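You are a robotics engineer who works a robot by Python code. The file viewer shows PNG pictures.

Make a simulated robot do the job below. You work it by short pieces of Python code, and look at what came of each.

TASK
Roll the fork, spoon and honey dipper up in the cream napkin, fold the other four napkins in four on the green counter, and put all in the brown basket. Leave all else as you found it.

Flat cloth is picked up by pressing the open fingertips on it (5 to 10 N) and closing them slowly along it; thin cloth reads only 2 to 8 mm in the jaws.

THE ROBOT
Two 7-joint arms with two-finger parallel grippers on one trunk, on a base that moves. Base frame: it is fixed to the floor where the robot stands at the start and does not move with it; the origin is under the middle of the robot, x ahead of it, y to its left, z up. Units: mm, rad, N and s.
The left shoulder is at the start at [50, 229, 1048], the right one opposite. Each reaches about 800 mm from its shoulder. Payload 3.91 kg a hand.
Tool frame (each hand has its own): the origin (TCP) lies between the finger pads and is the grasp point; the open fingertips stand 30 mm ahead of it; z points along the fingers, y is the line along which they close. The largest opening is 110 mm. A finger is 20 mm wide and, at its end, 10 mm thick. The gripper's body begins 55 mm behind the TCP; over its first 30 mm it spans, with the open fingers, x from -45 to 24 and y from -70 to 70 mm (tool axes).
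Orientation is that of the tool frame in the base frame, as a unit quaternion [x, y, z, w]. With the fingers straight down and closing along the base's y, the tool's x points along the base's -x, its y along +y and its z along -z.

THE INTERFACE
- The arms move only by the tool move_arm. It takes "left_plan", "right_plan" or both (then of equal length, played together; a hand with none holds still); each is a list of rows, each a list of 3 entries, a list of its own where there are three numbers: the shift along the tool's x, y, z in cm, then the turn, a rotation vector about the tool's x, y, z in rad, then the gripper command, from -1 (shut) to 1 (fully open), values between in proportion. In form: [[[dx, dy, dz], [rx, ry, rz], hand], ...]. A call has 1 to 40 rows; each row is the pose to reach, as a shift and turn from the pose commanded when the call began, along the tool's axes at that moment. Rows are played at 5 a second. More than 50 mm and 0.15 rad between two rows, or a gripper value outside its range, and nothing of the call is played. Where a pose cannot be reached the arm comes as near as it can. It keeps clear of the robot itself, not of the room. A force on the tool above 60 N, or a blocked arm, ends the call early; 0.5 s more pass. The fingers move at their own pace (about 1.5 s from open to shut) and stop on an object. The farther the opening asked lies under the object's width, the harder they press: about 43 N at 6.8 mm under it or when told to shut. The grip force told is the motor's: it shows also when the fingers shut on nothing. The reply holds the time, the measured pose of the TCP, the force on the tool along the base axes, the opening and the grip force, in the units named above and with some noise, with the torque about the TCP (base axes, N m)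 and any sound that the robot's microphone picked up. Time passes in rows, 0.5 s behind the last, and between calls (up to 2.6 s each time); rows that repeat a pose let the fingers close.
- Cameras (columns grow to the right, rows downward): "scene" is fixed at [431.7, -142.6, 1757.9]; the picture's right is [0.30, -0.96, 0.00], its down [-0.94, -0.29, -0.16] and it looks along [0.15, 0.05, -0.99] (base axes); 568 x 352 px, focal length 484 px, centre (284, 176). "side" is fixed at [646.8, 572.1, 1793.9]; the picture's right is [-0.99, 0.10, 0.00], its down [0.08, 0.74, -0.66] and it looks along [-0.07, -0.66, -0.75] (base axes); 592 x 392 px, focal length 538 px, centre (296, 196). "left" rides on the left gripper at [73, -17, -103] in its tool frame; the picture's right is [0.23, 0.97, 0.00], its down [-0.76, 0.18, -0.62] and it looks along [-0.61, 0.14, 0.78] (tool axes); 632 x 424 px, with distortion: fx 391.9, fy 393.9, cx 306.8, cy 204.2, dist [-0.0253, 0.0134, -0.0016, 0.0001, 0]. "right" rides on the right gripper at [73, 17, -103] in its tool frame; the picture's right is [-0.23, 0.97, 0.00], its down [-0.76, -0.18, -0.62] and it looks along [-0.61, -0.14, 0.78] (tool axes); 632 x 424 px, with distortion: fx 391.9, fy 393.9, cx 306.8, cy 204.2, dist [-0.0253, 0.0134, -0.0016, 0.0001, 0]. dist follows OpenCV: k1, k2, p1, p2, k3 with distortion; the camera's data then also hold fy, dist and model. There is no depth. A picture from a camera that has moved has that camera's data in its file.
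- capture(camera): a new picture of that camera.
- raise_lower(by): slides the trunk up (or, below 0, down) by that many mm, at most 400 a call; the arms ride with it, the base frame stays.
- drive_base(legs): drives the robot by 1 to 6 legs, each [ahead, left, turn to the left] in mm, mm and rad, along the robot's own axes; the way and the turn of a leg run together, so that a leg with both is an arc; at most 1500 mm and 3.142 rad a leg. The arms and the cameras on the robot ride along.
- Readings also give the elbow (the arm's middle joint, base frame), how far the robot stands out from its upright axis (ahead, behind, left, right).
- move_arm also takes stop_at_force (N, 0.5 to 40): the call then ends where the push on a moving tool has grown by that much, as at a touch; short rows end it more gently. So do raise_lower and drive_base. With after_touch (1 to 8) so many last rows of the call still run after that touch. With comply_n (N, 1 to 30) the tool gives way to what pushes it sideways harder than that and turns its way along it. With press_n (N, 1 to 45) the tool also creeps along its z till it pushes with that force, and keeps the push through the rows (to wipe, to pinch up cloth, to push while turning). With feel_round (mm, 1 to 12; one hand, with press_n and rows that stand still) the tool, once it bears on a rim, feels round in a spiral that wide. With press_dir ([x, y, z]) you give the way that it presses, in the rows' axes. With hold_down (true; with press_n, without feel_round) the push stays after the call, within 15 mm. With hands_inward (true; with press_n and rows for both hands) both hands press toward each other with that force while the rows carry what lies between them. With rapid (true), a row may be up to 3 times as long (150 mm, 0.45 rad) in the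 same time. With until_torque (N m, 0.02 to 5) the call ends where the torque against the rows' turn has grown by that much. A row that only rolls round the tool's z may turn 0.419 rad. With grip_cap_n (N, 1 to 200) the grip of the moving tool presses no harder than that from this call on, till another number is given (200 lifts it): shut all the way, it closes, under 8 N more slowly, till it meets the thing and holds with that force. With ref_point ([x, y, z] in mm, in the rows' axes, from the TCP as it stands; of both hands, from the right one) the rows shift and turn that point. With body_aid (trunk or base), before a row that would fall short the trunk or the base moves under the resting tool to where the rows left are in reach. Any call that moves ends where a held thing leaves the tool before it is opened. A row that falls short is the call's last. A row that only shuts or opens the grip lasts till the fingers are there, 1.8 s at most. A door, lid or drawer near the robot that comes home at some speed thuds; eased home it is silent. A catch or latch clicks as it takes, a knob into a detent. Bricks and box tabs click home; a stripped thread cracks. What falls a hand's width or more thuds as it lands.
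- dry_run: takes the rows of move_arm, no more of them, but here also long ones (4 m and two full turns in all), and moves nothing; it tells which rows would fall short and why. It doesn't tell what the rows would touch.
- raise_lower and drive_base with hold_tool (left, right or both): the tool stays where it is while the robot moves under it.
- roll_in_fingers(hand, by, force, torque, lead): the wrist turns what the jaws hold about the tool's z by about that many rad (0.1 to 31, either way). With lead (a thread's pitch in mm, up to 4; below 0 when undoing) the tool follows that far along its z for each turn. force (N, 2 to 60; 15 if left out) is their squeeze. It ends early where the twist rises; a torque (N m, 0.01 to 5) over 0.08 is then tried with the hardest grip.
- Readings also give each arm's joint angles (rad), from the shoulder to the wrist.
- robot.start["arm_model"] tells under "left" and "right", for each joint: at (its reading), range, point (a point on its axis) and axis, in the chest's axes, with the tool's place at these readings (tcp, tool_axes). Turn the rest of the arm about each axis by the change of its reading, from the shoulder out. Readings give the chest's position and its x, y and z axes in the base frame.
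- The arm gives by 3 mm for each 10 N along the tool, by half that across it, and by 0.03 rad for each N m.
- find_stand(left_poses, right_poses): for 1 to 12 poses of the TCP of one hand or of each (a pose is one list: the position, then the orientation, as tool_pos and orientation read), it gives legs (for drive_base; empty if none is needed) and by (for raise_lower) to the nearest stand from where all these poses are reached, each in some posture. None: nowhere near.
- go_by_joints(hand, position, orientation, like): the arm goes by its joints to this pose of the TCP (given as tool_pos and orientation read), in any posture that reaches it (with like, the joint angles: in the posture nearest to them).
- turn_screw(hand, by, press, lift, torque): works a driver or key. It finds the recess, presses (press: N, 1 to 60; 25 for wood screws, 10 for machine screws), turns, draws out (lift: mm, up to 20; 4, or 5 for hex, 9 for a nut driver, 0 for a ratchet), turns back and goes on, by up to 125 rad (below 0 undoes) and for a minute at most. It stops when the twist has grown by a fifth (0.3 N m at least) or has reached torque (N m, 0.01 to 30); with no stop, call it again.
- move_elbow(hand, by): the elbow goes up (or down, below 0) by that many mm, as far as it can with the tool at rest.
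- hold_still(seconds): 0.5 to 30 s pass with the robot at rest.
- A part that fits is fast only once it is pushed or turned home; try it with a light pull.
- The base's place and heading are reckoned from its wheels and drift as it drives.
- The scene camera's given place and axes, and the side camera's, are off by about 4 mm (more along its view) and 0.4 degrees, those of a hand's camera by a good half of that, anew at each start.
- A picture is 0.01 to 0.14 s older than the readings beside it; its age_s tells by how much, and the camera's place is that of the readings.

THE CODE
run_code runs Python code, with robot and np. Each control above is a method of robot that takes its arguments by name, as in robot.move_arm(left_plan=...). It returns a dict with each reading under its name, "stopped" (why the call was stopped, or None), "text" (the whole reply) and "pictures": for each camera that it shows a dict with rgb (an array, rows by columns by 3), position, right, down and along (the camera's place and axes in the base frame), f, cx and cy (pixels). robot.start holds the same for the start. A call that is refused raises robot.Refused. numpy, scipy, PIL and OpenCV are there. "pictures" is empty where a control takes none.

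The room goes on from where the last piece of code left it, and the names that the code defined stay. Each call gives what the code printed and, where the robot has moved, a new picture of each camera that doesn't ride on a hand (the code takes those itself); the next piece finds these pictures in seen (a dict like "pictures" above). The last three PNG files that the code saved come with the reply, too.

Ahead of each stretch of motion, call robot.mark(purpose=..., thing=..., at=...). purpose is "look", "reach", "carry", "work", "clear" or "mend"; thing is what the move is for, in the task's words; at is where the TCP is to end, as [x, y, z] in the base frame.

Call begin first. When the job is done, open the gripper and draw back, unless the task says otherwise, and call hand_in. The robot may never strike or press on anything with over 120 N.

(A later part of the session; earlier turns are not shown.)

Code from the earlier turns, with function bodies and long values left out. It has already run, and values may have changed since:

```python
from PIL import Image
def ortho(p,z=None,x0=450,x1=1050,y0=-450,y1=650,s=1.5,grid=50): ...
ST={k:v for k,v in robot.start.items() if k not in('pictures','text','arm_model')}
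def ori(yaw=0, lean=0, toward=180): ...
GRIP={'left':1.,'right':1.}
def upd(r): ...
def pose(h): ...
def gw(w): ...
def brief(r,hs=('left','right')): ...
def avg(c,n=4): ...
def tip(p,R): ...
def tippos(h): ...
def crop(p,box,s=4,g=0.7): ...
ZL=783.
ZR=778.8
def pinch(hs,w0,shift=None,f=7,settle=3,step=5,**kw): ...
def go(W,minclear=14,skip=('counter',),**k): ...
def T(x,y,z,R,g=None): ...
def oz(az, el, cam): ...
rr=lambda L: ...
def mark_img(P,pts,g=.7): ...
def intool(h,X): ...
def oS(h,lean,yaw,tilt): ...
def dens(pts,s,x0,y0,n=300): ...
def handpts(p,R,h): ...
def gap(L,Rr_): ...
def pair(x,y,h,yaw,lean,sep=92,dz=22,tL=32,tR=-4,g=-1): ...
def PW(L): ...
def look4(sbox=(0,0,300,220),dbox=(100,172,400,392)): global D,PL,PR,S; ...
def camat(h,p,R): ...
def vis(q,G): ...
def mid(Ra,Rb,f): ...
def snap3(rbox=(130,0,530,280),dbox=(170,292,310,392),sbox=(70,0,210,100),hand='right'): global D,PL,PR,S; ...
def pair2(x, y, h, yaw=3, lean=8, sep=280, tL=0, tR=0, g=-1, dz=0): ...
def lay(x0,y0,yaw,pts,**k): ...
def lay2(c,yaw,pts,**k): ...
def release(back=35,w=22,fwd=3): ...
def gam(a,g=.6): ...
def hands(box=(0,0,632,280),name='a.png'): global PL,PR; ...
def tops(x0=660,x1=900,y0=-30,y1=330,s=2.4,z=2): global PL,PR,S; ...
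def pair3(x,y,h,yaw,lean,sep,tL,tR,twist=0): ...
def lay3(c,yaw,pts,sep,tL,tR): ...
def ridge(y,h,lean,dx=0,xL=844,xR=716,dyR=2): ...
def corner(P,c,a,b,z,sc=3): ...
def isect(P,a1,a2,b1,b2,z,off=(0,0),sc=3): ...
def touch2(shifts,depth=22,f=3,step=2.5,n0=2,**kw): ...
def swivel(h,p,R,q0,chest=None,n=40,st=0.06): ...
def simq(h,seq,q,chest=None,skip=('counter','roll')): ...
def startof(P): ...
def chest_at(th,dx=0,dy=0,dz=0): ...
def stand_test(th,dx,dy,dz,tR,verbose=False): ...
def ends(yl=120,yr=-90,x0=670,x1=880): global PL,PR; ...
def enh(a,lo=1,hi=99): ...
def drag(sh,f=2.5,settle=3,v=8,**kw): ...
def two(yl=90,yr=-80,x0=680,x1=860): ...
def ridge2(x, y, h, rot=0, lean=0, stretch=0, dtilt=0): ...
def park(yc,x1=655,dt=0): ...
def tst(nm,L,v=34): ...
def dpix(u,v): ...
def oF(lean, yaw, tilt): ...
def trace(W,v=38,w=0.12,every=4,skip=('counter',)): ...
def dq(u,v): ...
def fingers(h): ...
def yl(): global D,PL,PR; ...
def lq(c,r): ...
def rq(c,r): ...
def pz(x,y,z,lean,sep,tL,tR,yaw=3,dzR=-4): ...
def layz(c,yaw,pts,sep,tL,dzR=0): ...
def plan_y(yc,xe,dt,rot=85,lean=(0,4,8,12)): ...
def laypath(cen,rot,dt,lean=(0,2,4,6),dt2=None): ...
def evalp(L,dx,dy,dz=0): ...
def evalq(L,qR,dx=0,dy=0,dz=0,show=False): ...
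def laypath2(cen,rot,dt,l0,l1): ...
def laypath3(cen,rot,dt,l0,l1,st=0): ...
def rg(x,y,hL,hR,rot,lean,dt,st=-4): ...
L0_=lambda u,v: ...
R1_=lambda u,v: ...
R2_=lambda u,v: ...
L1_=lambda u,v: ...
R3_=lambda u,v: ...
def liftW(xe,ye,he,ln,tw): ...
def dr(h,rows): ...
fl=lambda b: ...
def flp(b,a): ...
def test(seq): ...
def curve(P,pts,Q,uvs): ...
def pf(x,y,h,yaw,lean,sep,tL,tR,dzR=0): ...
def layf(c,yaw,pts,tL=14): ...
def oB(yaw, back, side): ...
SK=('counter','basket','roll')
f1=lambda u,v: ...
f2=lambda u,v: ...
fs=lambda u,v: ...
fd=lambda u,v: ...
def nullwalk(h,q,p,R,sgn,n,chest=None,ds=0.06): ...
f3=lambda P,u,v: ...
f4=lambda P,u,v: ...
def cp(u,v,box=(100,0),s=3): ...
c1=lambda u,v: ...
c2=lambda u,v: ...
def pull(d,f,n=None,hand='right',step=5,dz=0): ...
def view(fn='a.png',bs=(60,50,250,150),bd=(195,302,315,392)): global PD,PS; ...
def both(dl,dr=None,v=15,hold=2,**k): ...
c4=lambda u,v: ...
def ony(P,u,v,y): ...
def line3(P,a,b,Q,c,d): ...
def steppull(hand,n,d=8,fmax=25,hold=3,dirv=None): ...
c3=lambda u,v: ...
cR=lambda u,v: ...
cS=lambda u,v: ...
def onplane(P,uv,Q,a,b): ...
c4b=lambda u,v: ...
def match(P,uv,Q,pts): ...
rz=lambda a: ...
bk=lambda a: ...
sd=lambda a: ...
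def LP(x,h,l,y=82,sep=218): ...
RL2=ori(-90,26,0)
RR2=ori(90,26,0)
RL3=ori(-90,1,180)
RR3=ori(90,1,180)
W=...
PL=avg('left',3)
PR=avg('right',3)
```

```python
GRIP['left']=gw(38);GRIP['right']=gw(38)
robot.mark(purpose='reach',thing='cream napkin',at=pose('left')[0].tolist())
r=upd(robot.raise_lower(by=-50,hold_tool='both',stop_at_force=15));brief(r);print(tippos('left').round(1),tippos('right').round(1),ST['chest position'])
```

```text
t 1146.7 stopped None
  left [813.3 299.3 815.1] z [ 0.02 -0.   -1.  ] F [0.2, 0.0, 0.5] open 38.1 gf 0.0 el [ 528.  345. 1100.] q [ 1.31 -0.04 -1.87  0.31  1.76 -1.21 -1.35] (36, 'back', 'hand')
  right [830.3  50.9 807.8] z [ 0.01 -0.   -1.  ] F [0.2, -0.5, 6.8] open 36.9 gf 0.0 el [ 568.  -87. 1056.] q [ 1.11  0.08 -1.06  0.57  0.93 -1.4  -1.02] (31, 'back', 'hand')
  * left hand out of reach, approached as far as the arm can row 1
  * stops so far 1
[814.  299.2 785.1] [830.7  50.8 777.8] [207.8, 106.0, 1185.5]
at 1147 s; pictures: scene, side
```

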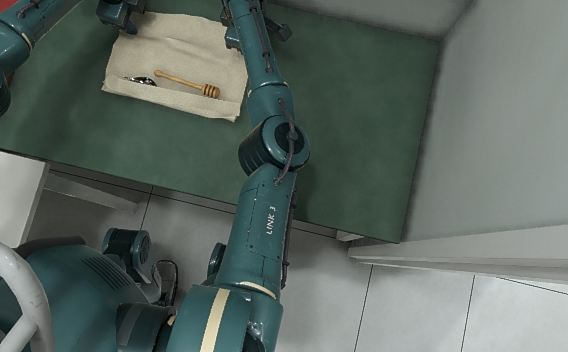

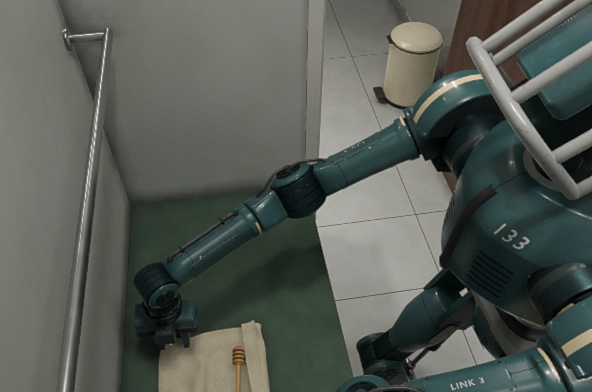

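```python
print(r['text'][:900])
r=upd(robot.raise_lower(by=-40,hold_tool='both',stop_at_force=15));brief(r);print(tippos('left').round(1),tippos('right').round(1),ST['chest position'])
```

```text
clock: 1146.7
left_tool_pos: [813.3, 299.3, 815.1]
left_orientation: [0.708, 0.706, 0.007, 0.009]
left_force: [0.2, 0.0, 0.5]
left_ft_torque: [-0.03, 0.02, 0.01]
left_opening: 38.1
left_grip_force: 0.0
left_joint angles: [1.309, -0.04, -1.869, 0.307, 1.765, -1.213, -1.346]
left_elbow: [528.0, 344.9, 1100.0]
left hand out of reach, approached as far as the arm can: row 1
right_tool_pos: [830.3, 50.9, 807.8]
right_orientation: [-0.705, 0.709, -0.006, 0.004]
right_force: [0.2, -0.5, 6.8]
right_ft_torque: [-0.1, 0.23, 0.02]
right_opening: 36.9
right_grip_force: 0.0
right_joint angles: [1.108, 0.08, -1.059, 0.567, 0.934, -1.403, -1.023]
right_elbow: [568.0, -87.0, 1056.0]
trunk travel left (down, up): [-404.0, 99.0]
robot x, y, heading: [206.9, 105.6, 0.124]
stands out: [680.0, 300.0, 300.0, 310.0]
chest position: [207.8, 106.0, 1185.5]
chest axes: [[0.9921, 0.1257, 0.0006], [-0.1257, 0.9921,
t 1149.7 stopped None
  left [813.6 299.4 814.8] z [ 0.02 -0.   -1.  ] F [0.2, -0.1, 0.8] open 38.1 gf 0.1 el [ 532.  379. 1090.] q [ 1.4   0.06 -1.87  0.54  1.75 -1.25 -1.23] (36, 'back', 'hand')
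  right [830.2  50.9 807.9] z [ 0.02 -0.   -1.  ] F [1.6, -0.3, 5.8] open 36.6 gf 0.0 el [ 572. -105. 1025.] q [ 1.13  0.14 -1.05  0.72  0.95 -1.51 -0.96] (31, 'back', 'hand')
  * stops so far 1
[814.3 299.3 784.8] [830.7  50.9 777.9] [208.1, 106.0, 1146.7]
at 1150 s; pictures: scene, side
```

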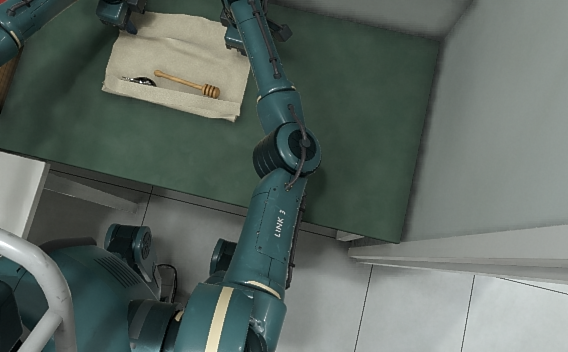

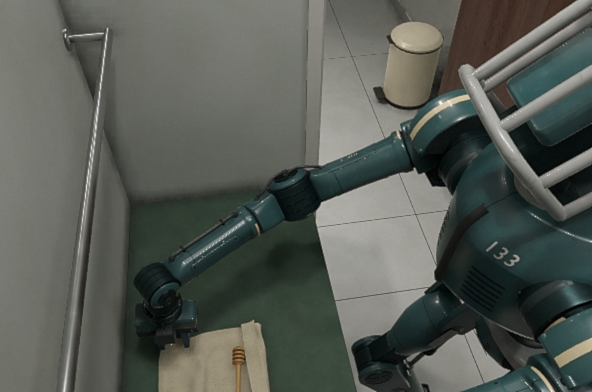

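```python
robot.mark(purpose='work',thing='cream napkin',at=tip([830,51,ZR],RR3).tolist())
r=pinch(['left','right'],38,f=7)
PL=avg('left',3);PR=avg('right',3)
Image.fromarray(np.hstack([crop(PL,(170,0,480,280),2,.7),crop(PR,(150,0,460,280),2,.7)])).save('a.png')
```

```text
t 1154.1 stopped None
  left [813.5 298.4 814.3] z [ 0.02 -0.   -1.  ] F [-0.5, 0.7, 7.2] open 1.9 gf 43.5 el [ 532.  375. 1088.] q [ 1.4   0.05 -1.86  0.52  1.74 -1.25 -1.23] (35, 'back', 'hand')
  right [829.5  51.6 807.5] z [ 0.01  0.   -1.  ] F [-1.3, 0.4, 6.1] open 0.0 gf 33.2 el [ 572. -104. 1025.] q [ 1.13  0.14 -1.05  0.71  0.95 -1.5  -0.97] (32, 'back', 'hand')
  * left_mean force [-0.56, 0.18, 6.53]
  * right_mean force [-0.83, 0.29, 6.88]
  * left joints allow a turn about the tool's z of [1.745, -4.189]
  * right joints allow a turn about the tool's z of [4.189, -2.094]
  * stops so far 1
  tips [array([814.1, 298.4, 784.3]), array([829.9,  51.7, 777.5])]
at 1154 s; pictures: scene, side, a.png
```

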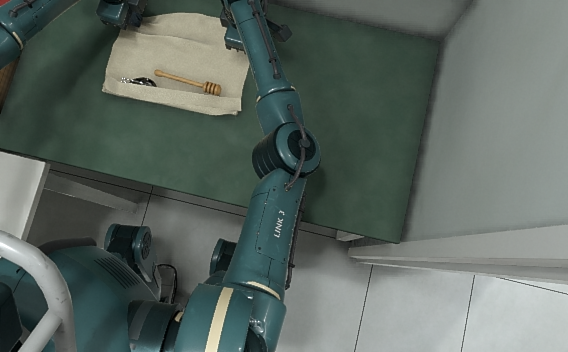

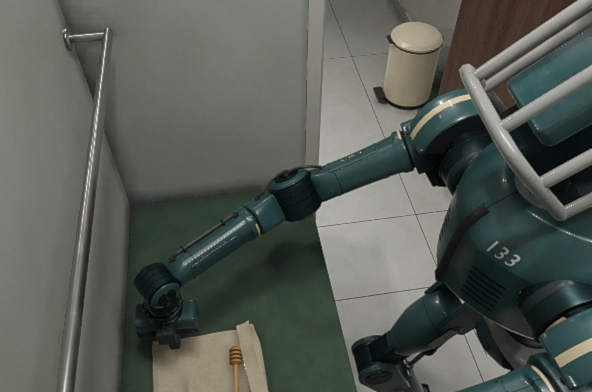

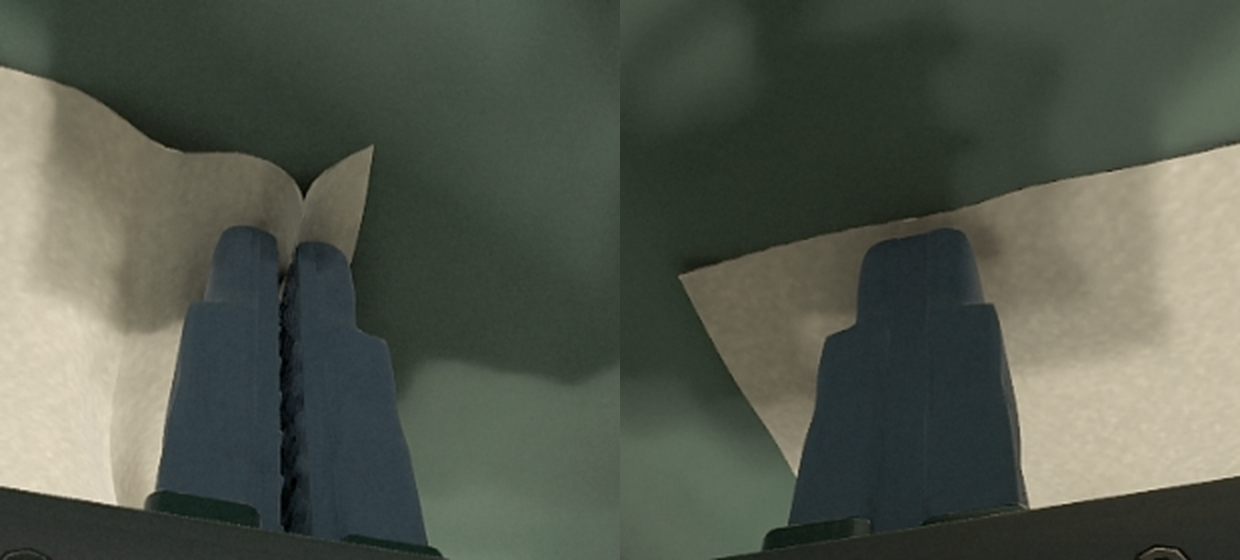

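```python
RR3=ori(90,0.4,0)
robot.mark(purpose='mend',thing='cream napkin',at=tip([840,54,ZR],RR3).tolist())
W={'right':[T(830,52,ZR+8,None if 0 else pose('right')[1],-1),T(838,54,ZR+9,RR3,gw(42)),T(839,54,ZR+6,RR3,gw(42))]}
r=go(W,v=[5,8,4],skip=SK,hold=2)
PR=avg('right',3)
Image.fromarray(ortho(PR,779,760,900,0,140,5,10)).save('a.png')
```

```text
t 1156.0 stopped None
  right [839.2  53.3 811.8] z [-0. -0. -1.] F [0.3, 0.4, 0.9] open 41.9 gf 0.0 el [ 576.  -85. 1037.] q [ 1.18  0.08 -1.04  0.57  0.95 -1.49 -1.03] (21, 'back', 'hand')
  * left_mean force [-1.17, 0.65, 7.69]
  * right_mean force [0.47, 0.49, 0.91]
  * right joints allow a turn about the tool's z of [4.189, -1.92]
  * stops so far 1
at 1156 s; pictures: scene, side, a.png
```

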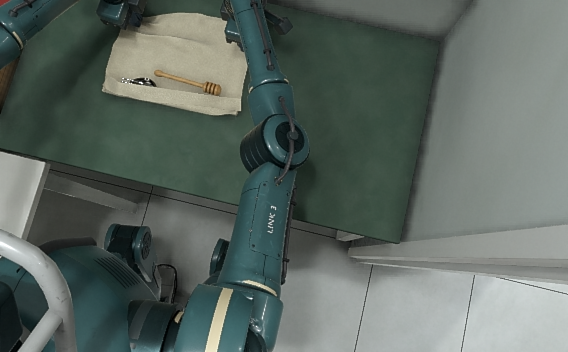

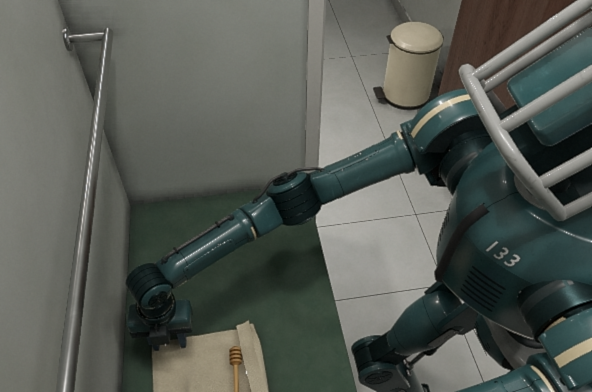

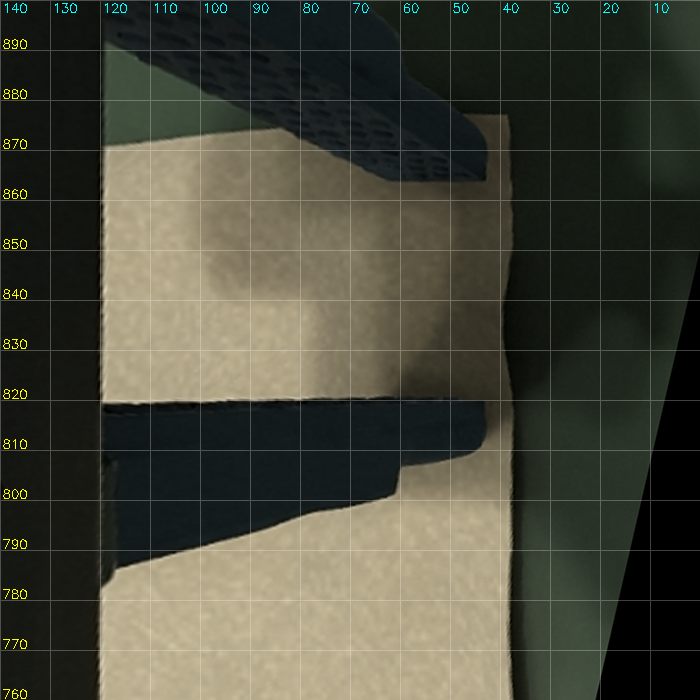

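```python
r=touch2({'right':[0,1]},depth=5,f=3,step=2.5)
r=pinch(['right'],42,shift=[-10,0,0],f=8)
PR=avg('right',3)
Image.fromarray(crop(PR,(150,0,460,280),2,.7)).save('a.png')
```

```text
t 1157.2 stopped stopped in row 2 (right hand): the force on the tool changed by as much as was asked; the commanded pose now lies on the row's line, as far along as the tool got
  right [839.5  54.4 807.5] z [-0. -0. -1.] F [0.3, 0.1, 1.6] open 41.9 gf 0.3 el [ 576.  -82. 1037.] q [ 1.18  0.07 -1.04  0.55  0.95 -1.48 -1.04] (21, 'back', 'hand')
  * right joints allow a turn about the tool's z of [4.189, -1.92]
  * stops so far 1
  * stopped in row 2 (right hand) the force on the tool changed by as much as was asked; the commanded pose now lies on the row's line, as far along as the tool got
  tips [array([839.5,  54.3, 777.5])]
t 1159.8 stopped None
  right [831.   55.  807.3] z [-0.  0. -1.] F [2.7, 0.9, 8.9] open 2.2 gf 8.2 el [ 573.  -95. 1028.] q [ 1.15  0.11 -1.04  0.66  0.94 -1.51 -0.99] (29, 'back', 'hand')
  * left_mean force [-0.46, 0.06, 2.4]
  * right_mean force [2.26, 0.37, 7.53]
  * right joints allow a turn about the tool's z of [4.189, -1.92]
  * stops so far 1
  tips [array([830.9,  55. , 777.3])]
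at 1160 s; pictures: scene, side, a.png
```

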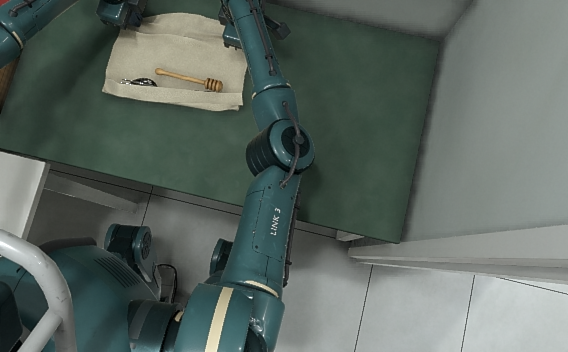

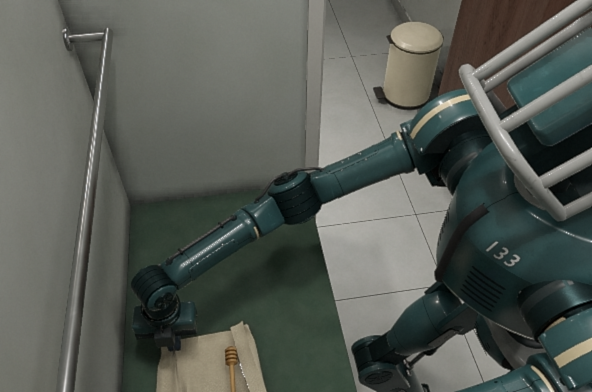

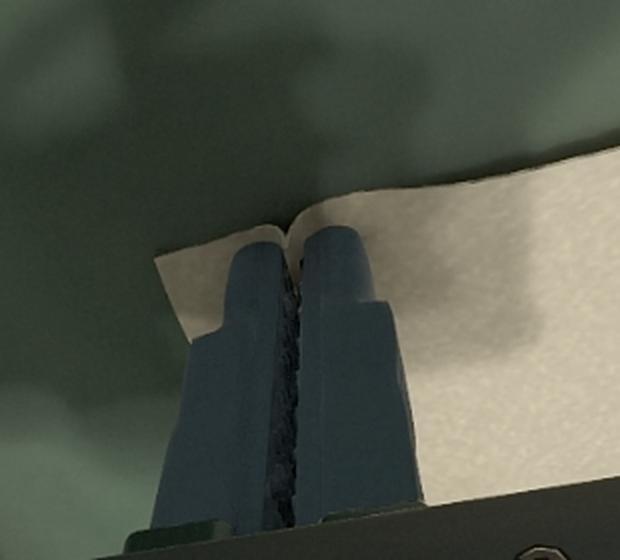

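```python
PS=avg('scene',8);PD=avg('side',6)
Image.fromarray(ortho(PS,784,600,900,0,360,3.5,20)).save('a.png')
Image.fromarray(crop(PD,(140,310,290,392),8,.8)).save('b.png')
```

```text
at 1160 s; pictures: a.png, b.png
```

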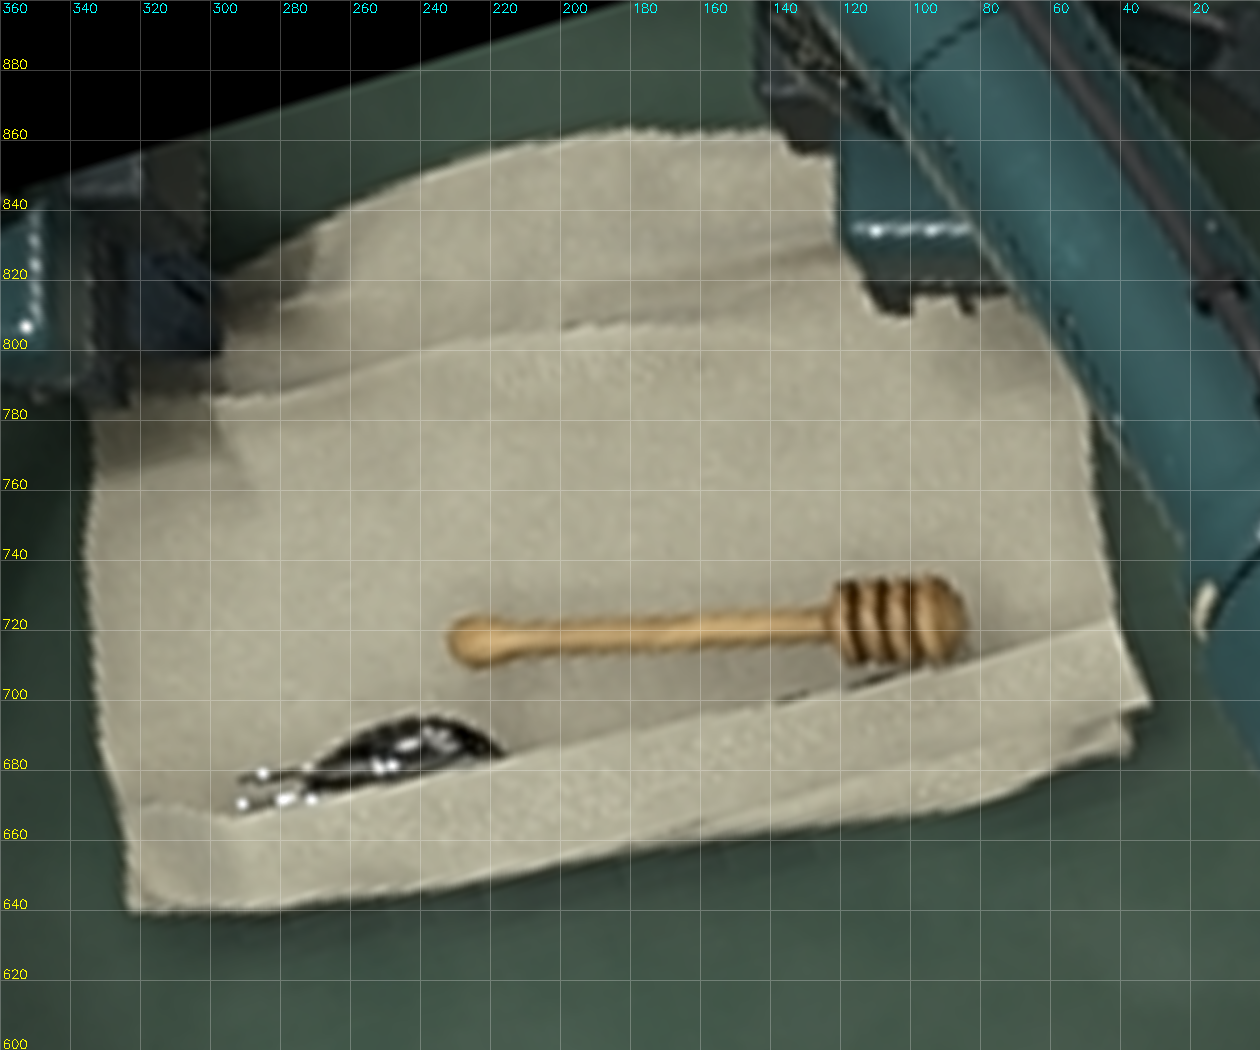

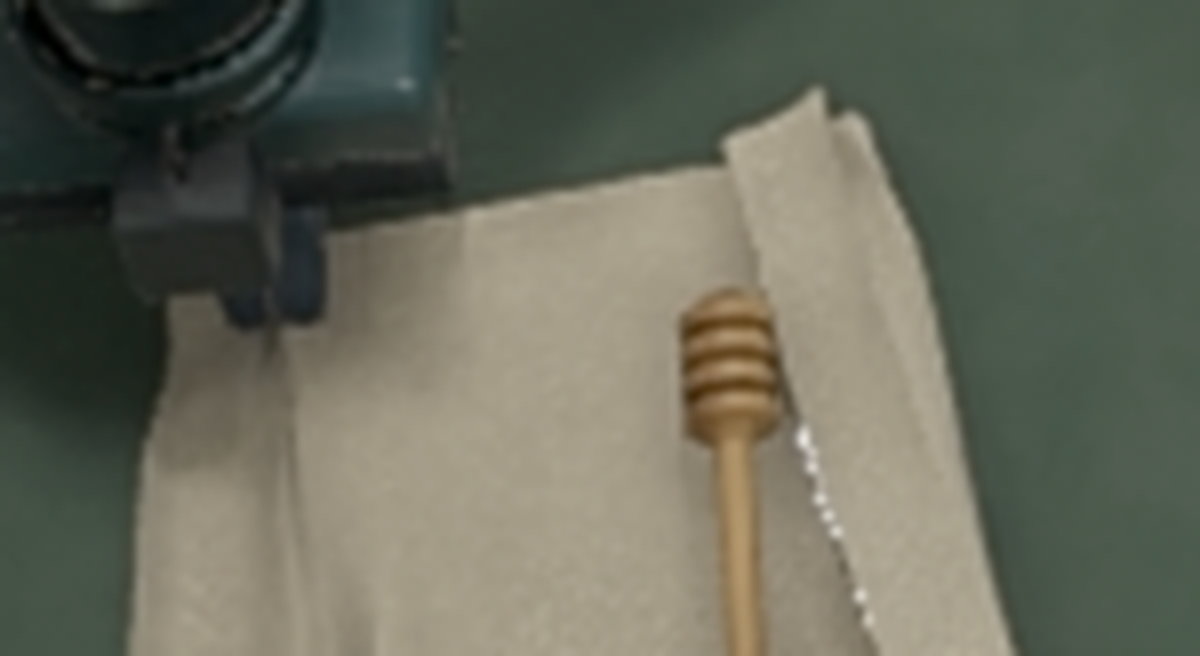

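```python
RL=ori(-86,4,180);RR=ori(94,4,180)
robot.mark(purpose='work',thing='cream napkin',at=tip([722,45,ZR+84],RR).tolist())
W={'left':[T(813,298.5,ZL+7,pose('left')[1]),T(792,300,ZL+58,ori(-89)),T(748,300,ZL+98,ori(-88,2,180)),T(692,298,ZL+112,RL)],
   'right':[T(830,55,ZR+5,pose('right')[1]),T(812,52,ZR+44,ori(91)),T(772,48,ZR+74,ori(92,2,180)),T(722,45,ZR+84,RR)]}
trace(W,v=[4,14,14,12],skip=SK,every=6)
r=go(W,v=[4,14,14,12],skip=SK,hold=1)
PL=avg('left',3);PR=avg('right',3)
Image.fromarray(np.hstack([crop(PL,(100,0,560,320),2,.75),crop(PR,(70,0,530,320),2,.75)])).save('a.png')
view('b.png',(80,20,260,140),(160,290,310,392))
```

```text
left 5 0 [ 1.53  0.2  -1.87  0.84  1.75 -1.32 -1.06] [ 528.  421. 1128.] (54, 'back', 'hand')
    left 11 0 [ 1.68  0.43 -1.88  1.35  1.7  -1.31 -0.76] [ 501.  487. 1172.] (115, 'back', 'hand')
    left 16 0 [ 1.73  0.54 -1.9   1.61  1.65 -1.28 -0.58] [ 482.  516. 1185.] (163, 'back', 'hand')
  worst (35, 'back', 'hand', 0)
    right 5 0 [ 1.14  0.21 -1.02  0.92  0.97 -1.64 -0.89] [ 573. -127. 1029.] (47, 'back', 'hand')
    right 11 0 [ 1.07  0.37 -1.    1.36  0.99 -1.78 -0.7 ] [ 561. -176. 1015.] (104, 'back', 'hand')
    right 16 0 [ 1.01  0.44 -0.99  1.6   0.99 -1.83 -0.6 ] [ 549. -199. 1004.] (99, 'part', 'upper')
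  worst (29, 'back', 'hand', 0)
every row is in reach
gap 153.7
t 1163.7 stopped None
  left [691.  297.5 924.4] z [ 0.07  0.   -1.  ] F [0.3, -0.5, 0.5] open 1.9 gf 43.1 el [ 483.  514. 1186.] q [ 1.74  0.53 -1.9   1.61  1.65 -1.28 -0.58] (161, 'back', 'hand')
  right [718.9  44.5 888.9] z [ 0.06  0.   -1.  ] F [0.5, 1.3, 0.8] open 2.2 gf 9.2 el [ 551. -202. 1008.] q [ 1.03  0.45 -1.02  1.6   1.02 -1.81 -0.59] (95, 'part', 'upper')
  * left joints allow a turn about the tool's z of [2.443, -3.665]
  * right joints allow a turn about the tool's z of [3.665, -2.443]
  * stops so far 1
at 1164 s; pictures: scene, side, a.png, b.png
```

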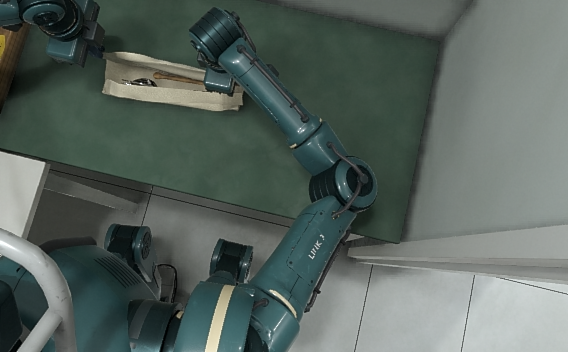

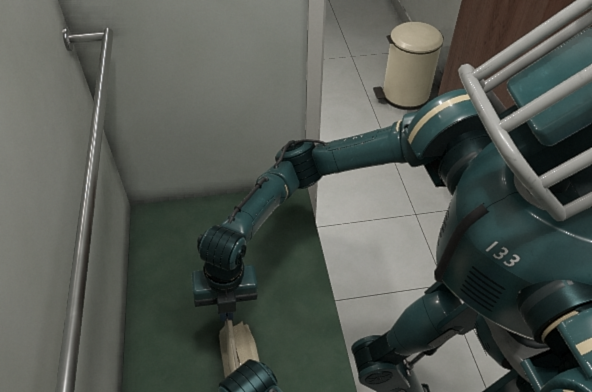

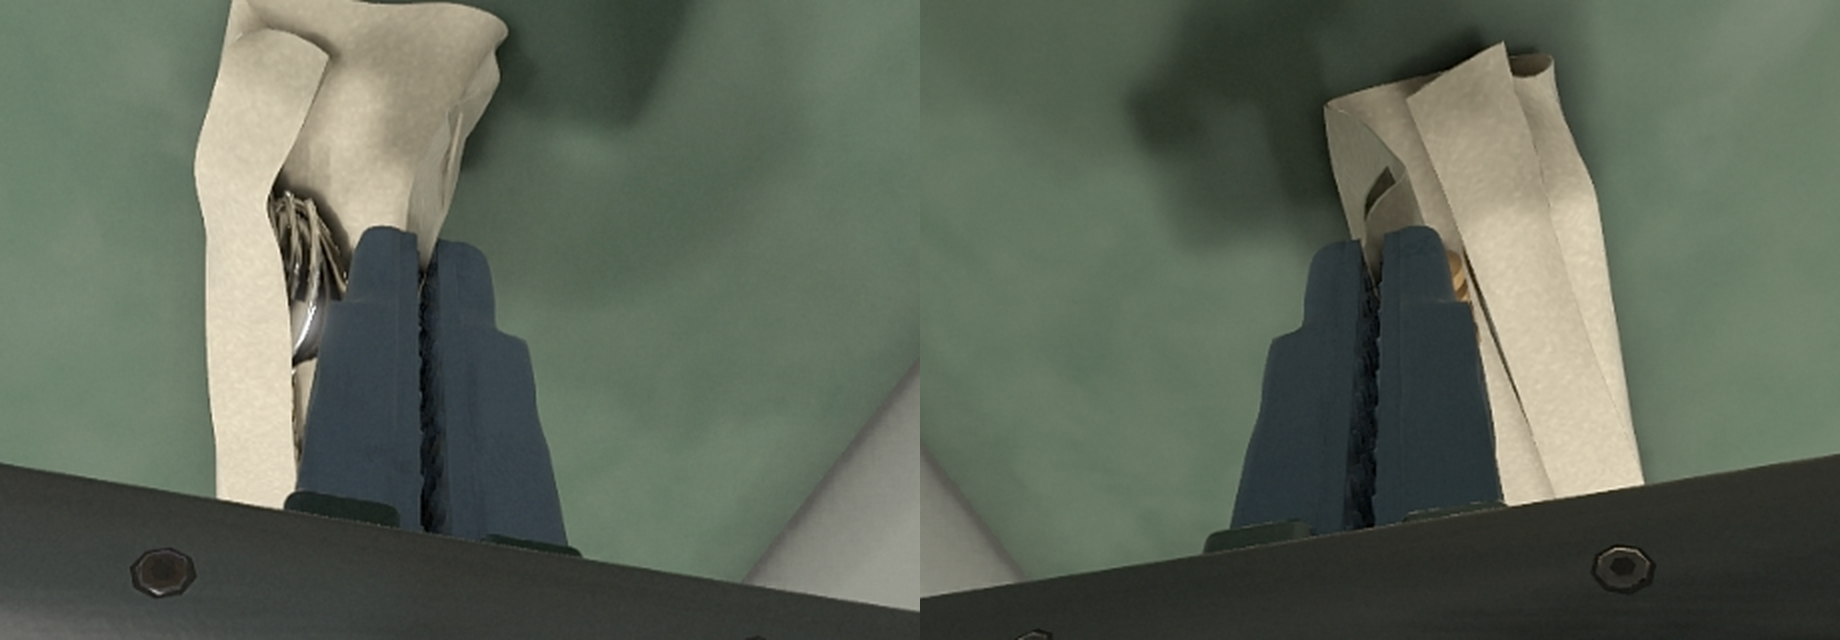

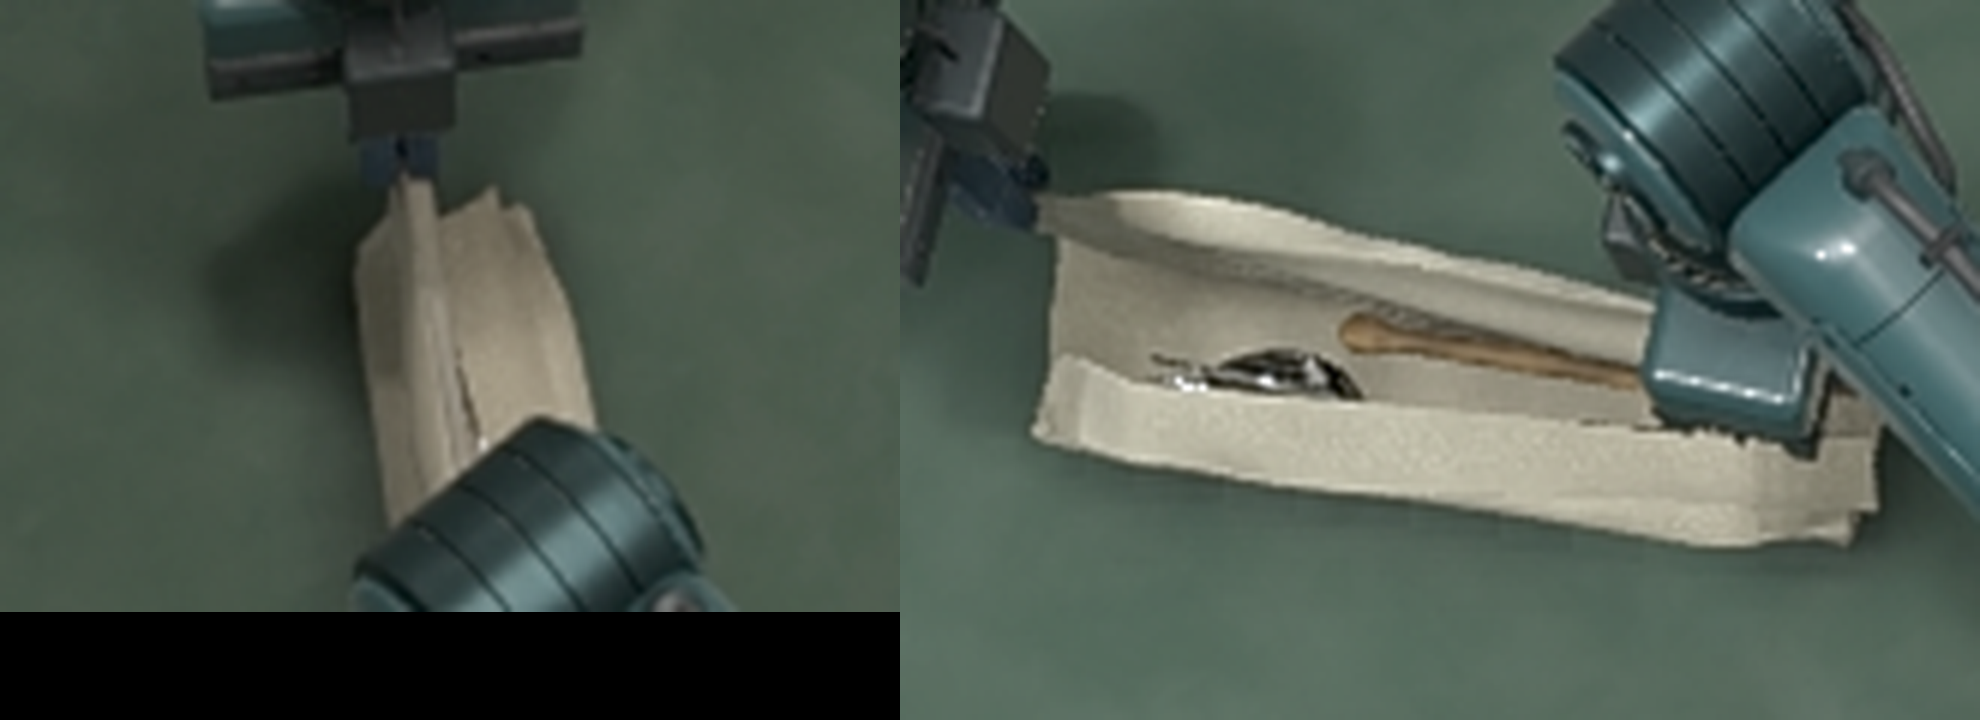

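```python
robot.mark(purpose='work',thing='cream napkin',at=tip([706,43,ZR+106],RR).tolist())
W={'left':[T(674,296,ZL+134,RL)],'right':[T(706,43,ZR+106,RR)]}
r=go(W,v=7,skip=SK,hold=2)
PL=avg('left',3);PR=avg('right',3)
Image.fromarray(np.hstack([crop(PL,(100,0,560,320),2,.75),crop(PR,(70,0,530,320),2,.75)])).save('a.png')
view('b.png',(80,20,260,140),(160,290,310,392))
```

```text
t 1165.4 stopped None
  left [671.7 295.7 947.1] z [ 0.07  0.   -1.  ] F [0.3, -0.7, 0.4] open 1.9 gf 43.1 el [ 474.  524. 1198.] q [ 1.79  0.57 -1.89  1.7   1.67 -1.32 -0.52] (180, 'back', 'hand')
  right [703.3  42.8 914.5] z [ 0.07 -0.   -1.  ] F [0.4, 1.4, 0.8] open 2.2 gf 8.3 el [ 558. -218. 1036.] q [ 1.13  0.51 -1.12  1.69  1.14 -1.8  -0.49] (79, 'part', 'upper')
  * left_mean force [0.24, -0.8, 0.46]
  * right_mean force [0.29, 1.36, 0.91]
  * left joints allow a turn about the tool's z of [2.443, -3.491]
  * right joints allow a turn about the tool's z of [3.491, -2.618]
  * stops so far 1
at 1165 s; pictures: scene, side, a.png, b.png
```

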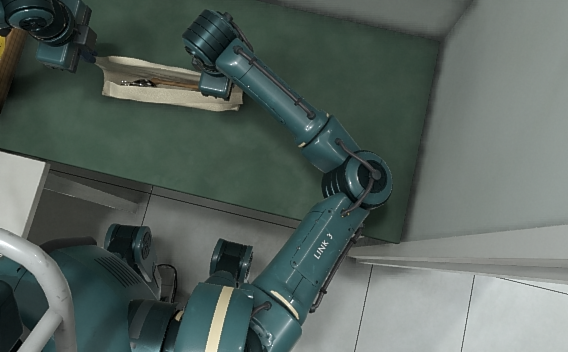

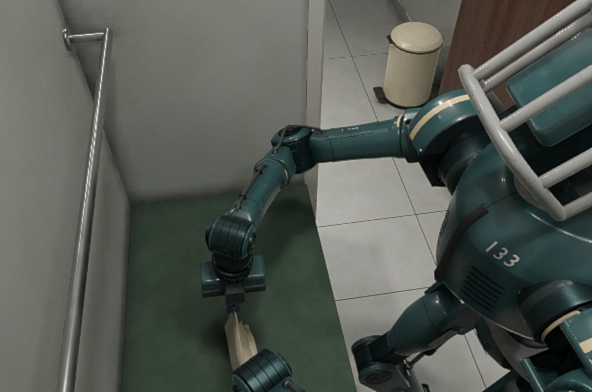

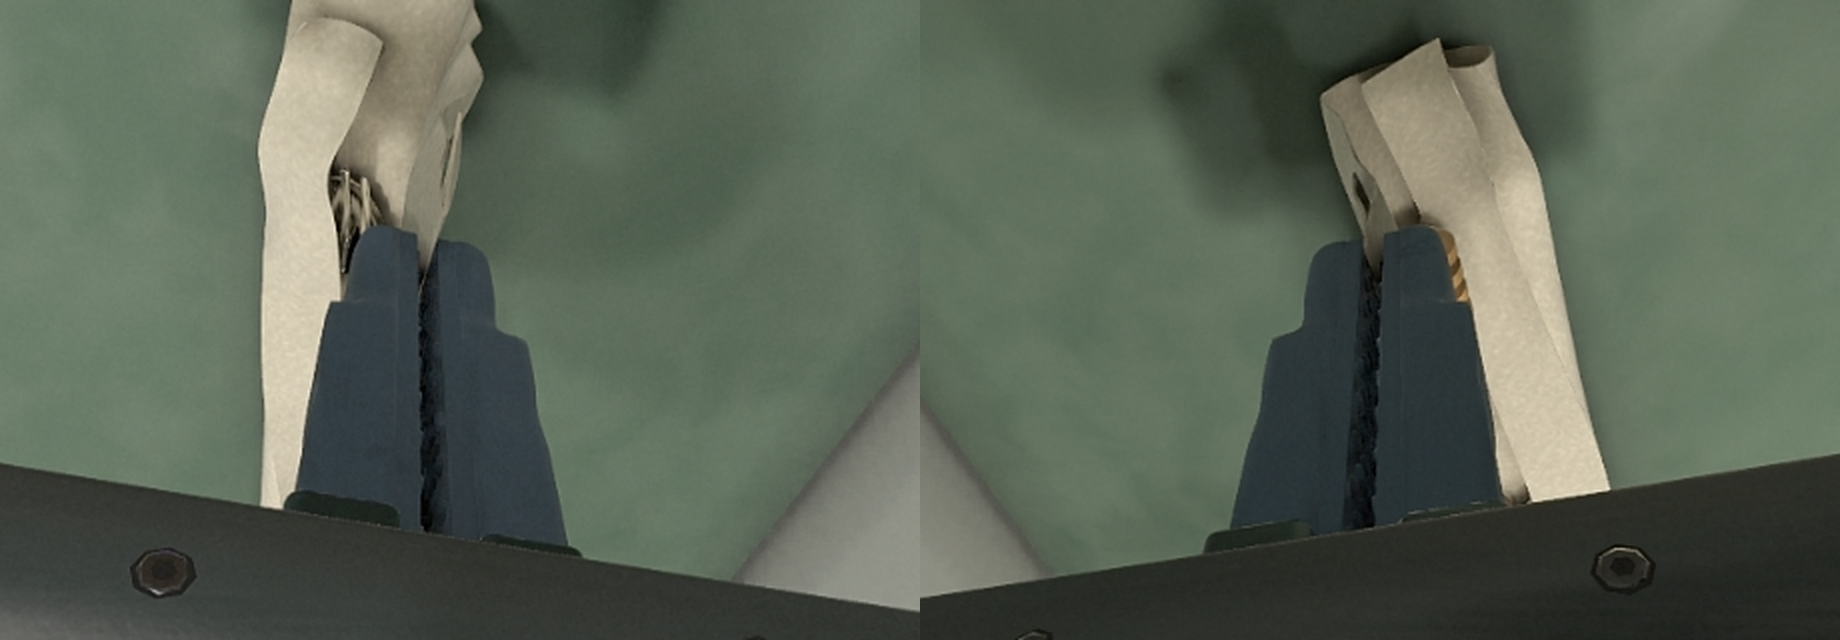

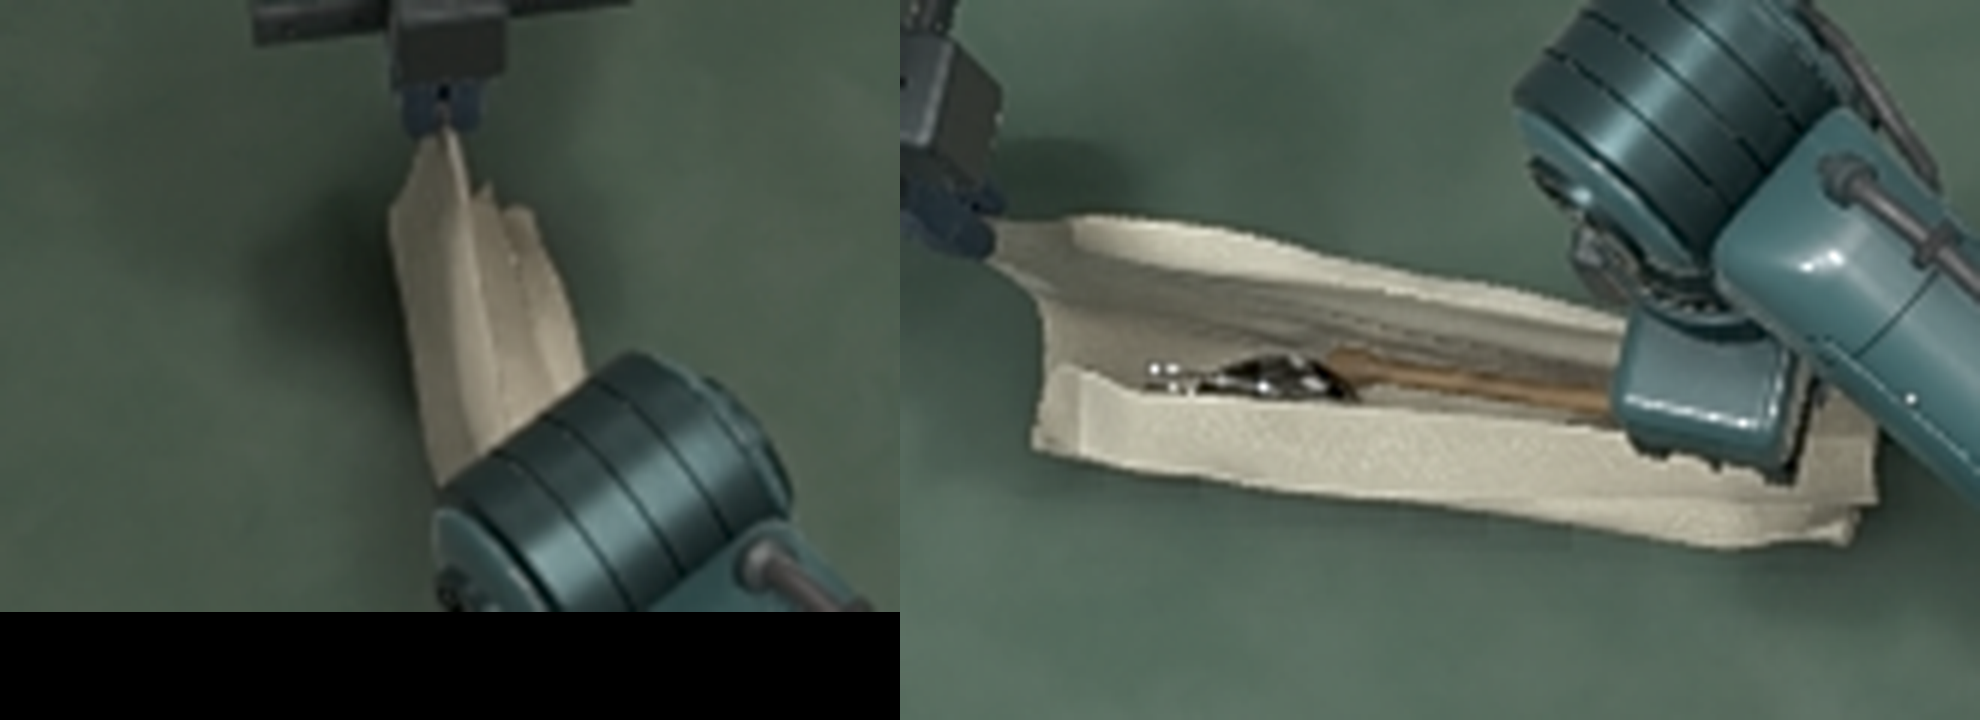

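```python
PR=avg('right',8);PL=avg('left',8);PS=avg('scene',8)
Image.fromarray(np.hstack([crop(PL,(210,0,370,260),4,.75),crop(PR,(250,0,430,260),4,.75)])).save('a.png')
Image.fromarray(ortho(PS,790,620,790,10,370,4,20)).save('b.png')
```

```text
at 1165 s; pictures: a.png, b.png
```

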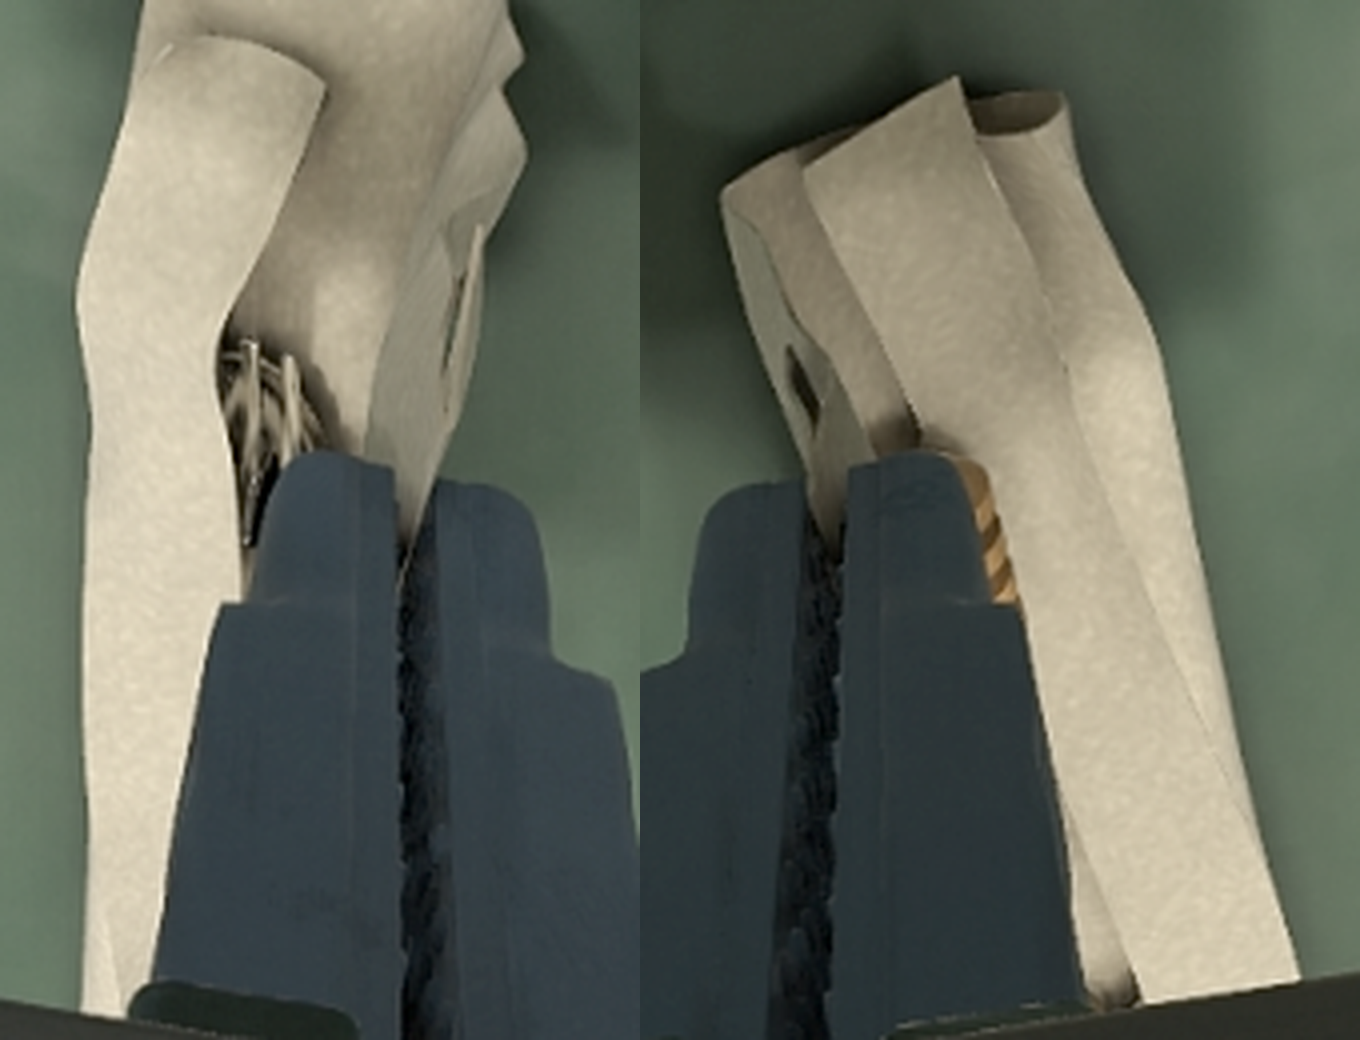

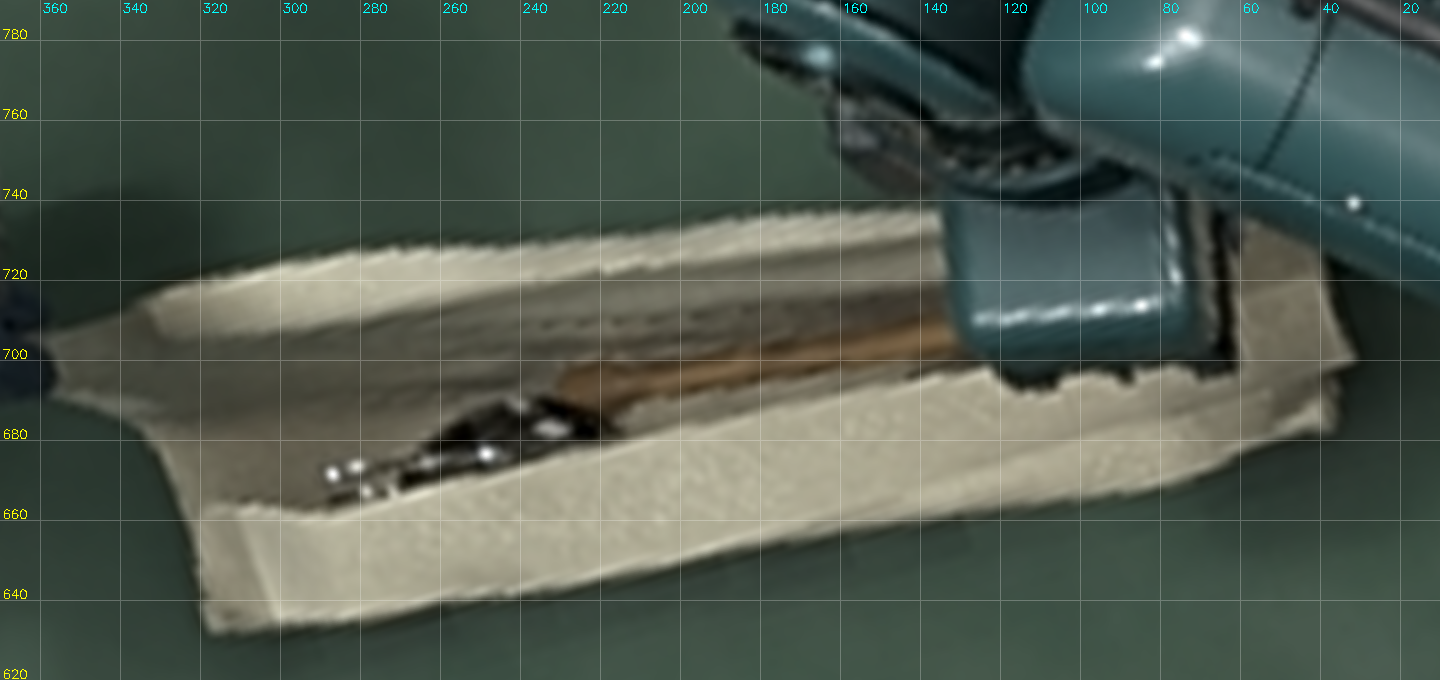

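```python
RL4=ori(-83,20,188);RR4=ori(97,20,188)
robot.mark(purpose='work',thing='cream napkin',at=tip([646,35,ZR+10],RR4).tolist())
W={'left':[T(630,291,ZL+118,ori(-85,8,185)),T(592,287,ZL+76,ori(-84,14,188)),T(578,286,ZL+36,RL4),T(576,285,ZL+14,RL4)],
   'right':[T(678,39,ZR+96,ori(95,8,185)),T(654,36,ZR+62,ori(96,14,188)),T(646,35,ZR+30,RR4),T(646,35,ZR+12,RR4)]}
trace(W,v=[11,12,11,8],skip=SK,every=6)
r=go(W,v=[11,12,11,8],skip=SK,hold=1)
PL=avg('left',3);PR=avg('right',3)
Image.fromarray(np.hstack([crop(PL,(100,0,560,320),2,.75),crop(PR,(70,0,530,320),2,.75)])).save('a.png')
view('b.png',(80,20,260,140),(160,290,310,392))
```

```text
left 5 0 [ 1.8   0.66 -1.95  2.    1.48 -1.24 -0.26] [ 457.  544. 1197.] (202, 'white', 'hand')
    left 11 0 [ 1.7   0.66 -2.06  2.2   1.09 -1.19  0.08] [ 459.  547. 1169.] (136, 'white', 'hand')
    left 17 0 [ 1.58  0.63 -2.13  2.19  0.86 -1.18  0.22] [ 466.  541. 1139.] (99, 'white', 'hand')
  worst (99, 'white', 'hand', 17)
    right 5 0 [ 1.06  0.59 -1.14  1.9   1.06 -1.75 -0.39] [ 542. -242. 1023.] (56, 'part', 'upper')
    right 11 0 [ 0.94  0.67 -1.23  2.06  0.82 -1.63 -0.31] [ 517. -264. 1001.] (36, 'frame', 'upper')
    right 17 0 [ 0.87  0.68 -1.3   2.05  0.68 -1.53 -0.29] [ 505. -268.  987.] (32, 'frame', 'upper')
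  worst (32, 'frame', 'upper', 13)
every row is in reach
gap 163.0
t 1169.4 stopped None
  left [566.1 283.7 824.8] z [ 0.34  0.04 -0.94] F [0.2, -1.7, 1.1] open 1.9 gf 42.7 el [ 464.  542. 1138.] q [ 1.58  0.64 -2.13  2.19  0.85 -1.18  0.2 ] (84, 'roll', 'hand')
  right [636.1  33.8 818.5] z [ 0.34  0.05 -0.94] F [-0.3, 3.4, 0.6] open 2.2 gf 8.6 el [ 504. -268.  986.] q [ 0.86  0.68 -1.29  2.05  0.67 -1.53 -0.3 ] (32, 'frame', 'upper')
  * left joints allow a turn about the tool's z of [3.491, -4.189]
  * right joints allow a turn about the tool's z of [4.014, -3.491]
  * stops so far 1
at 1169 s; pictures: scene, side, a.png, b.png
```

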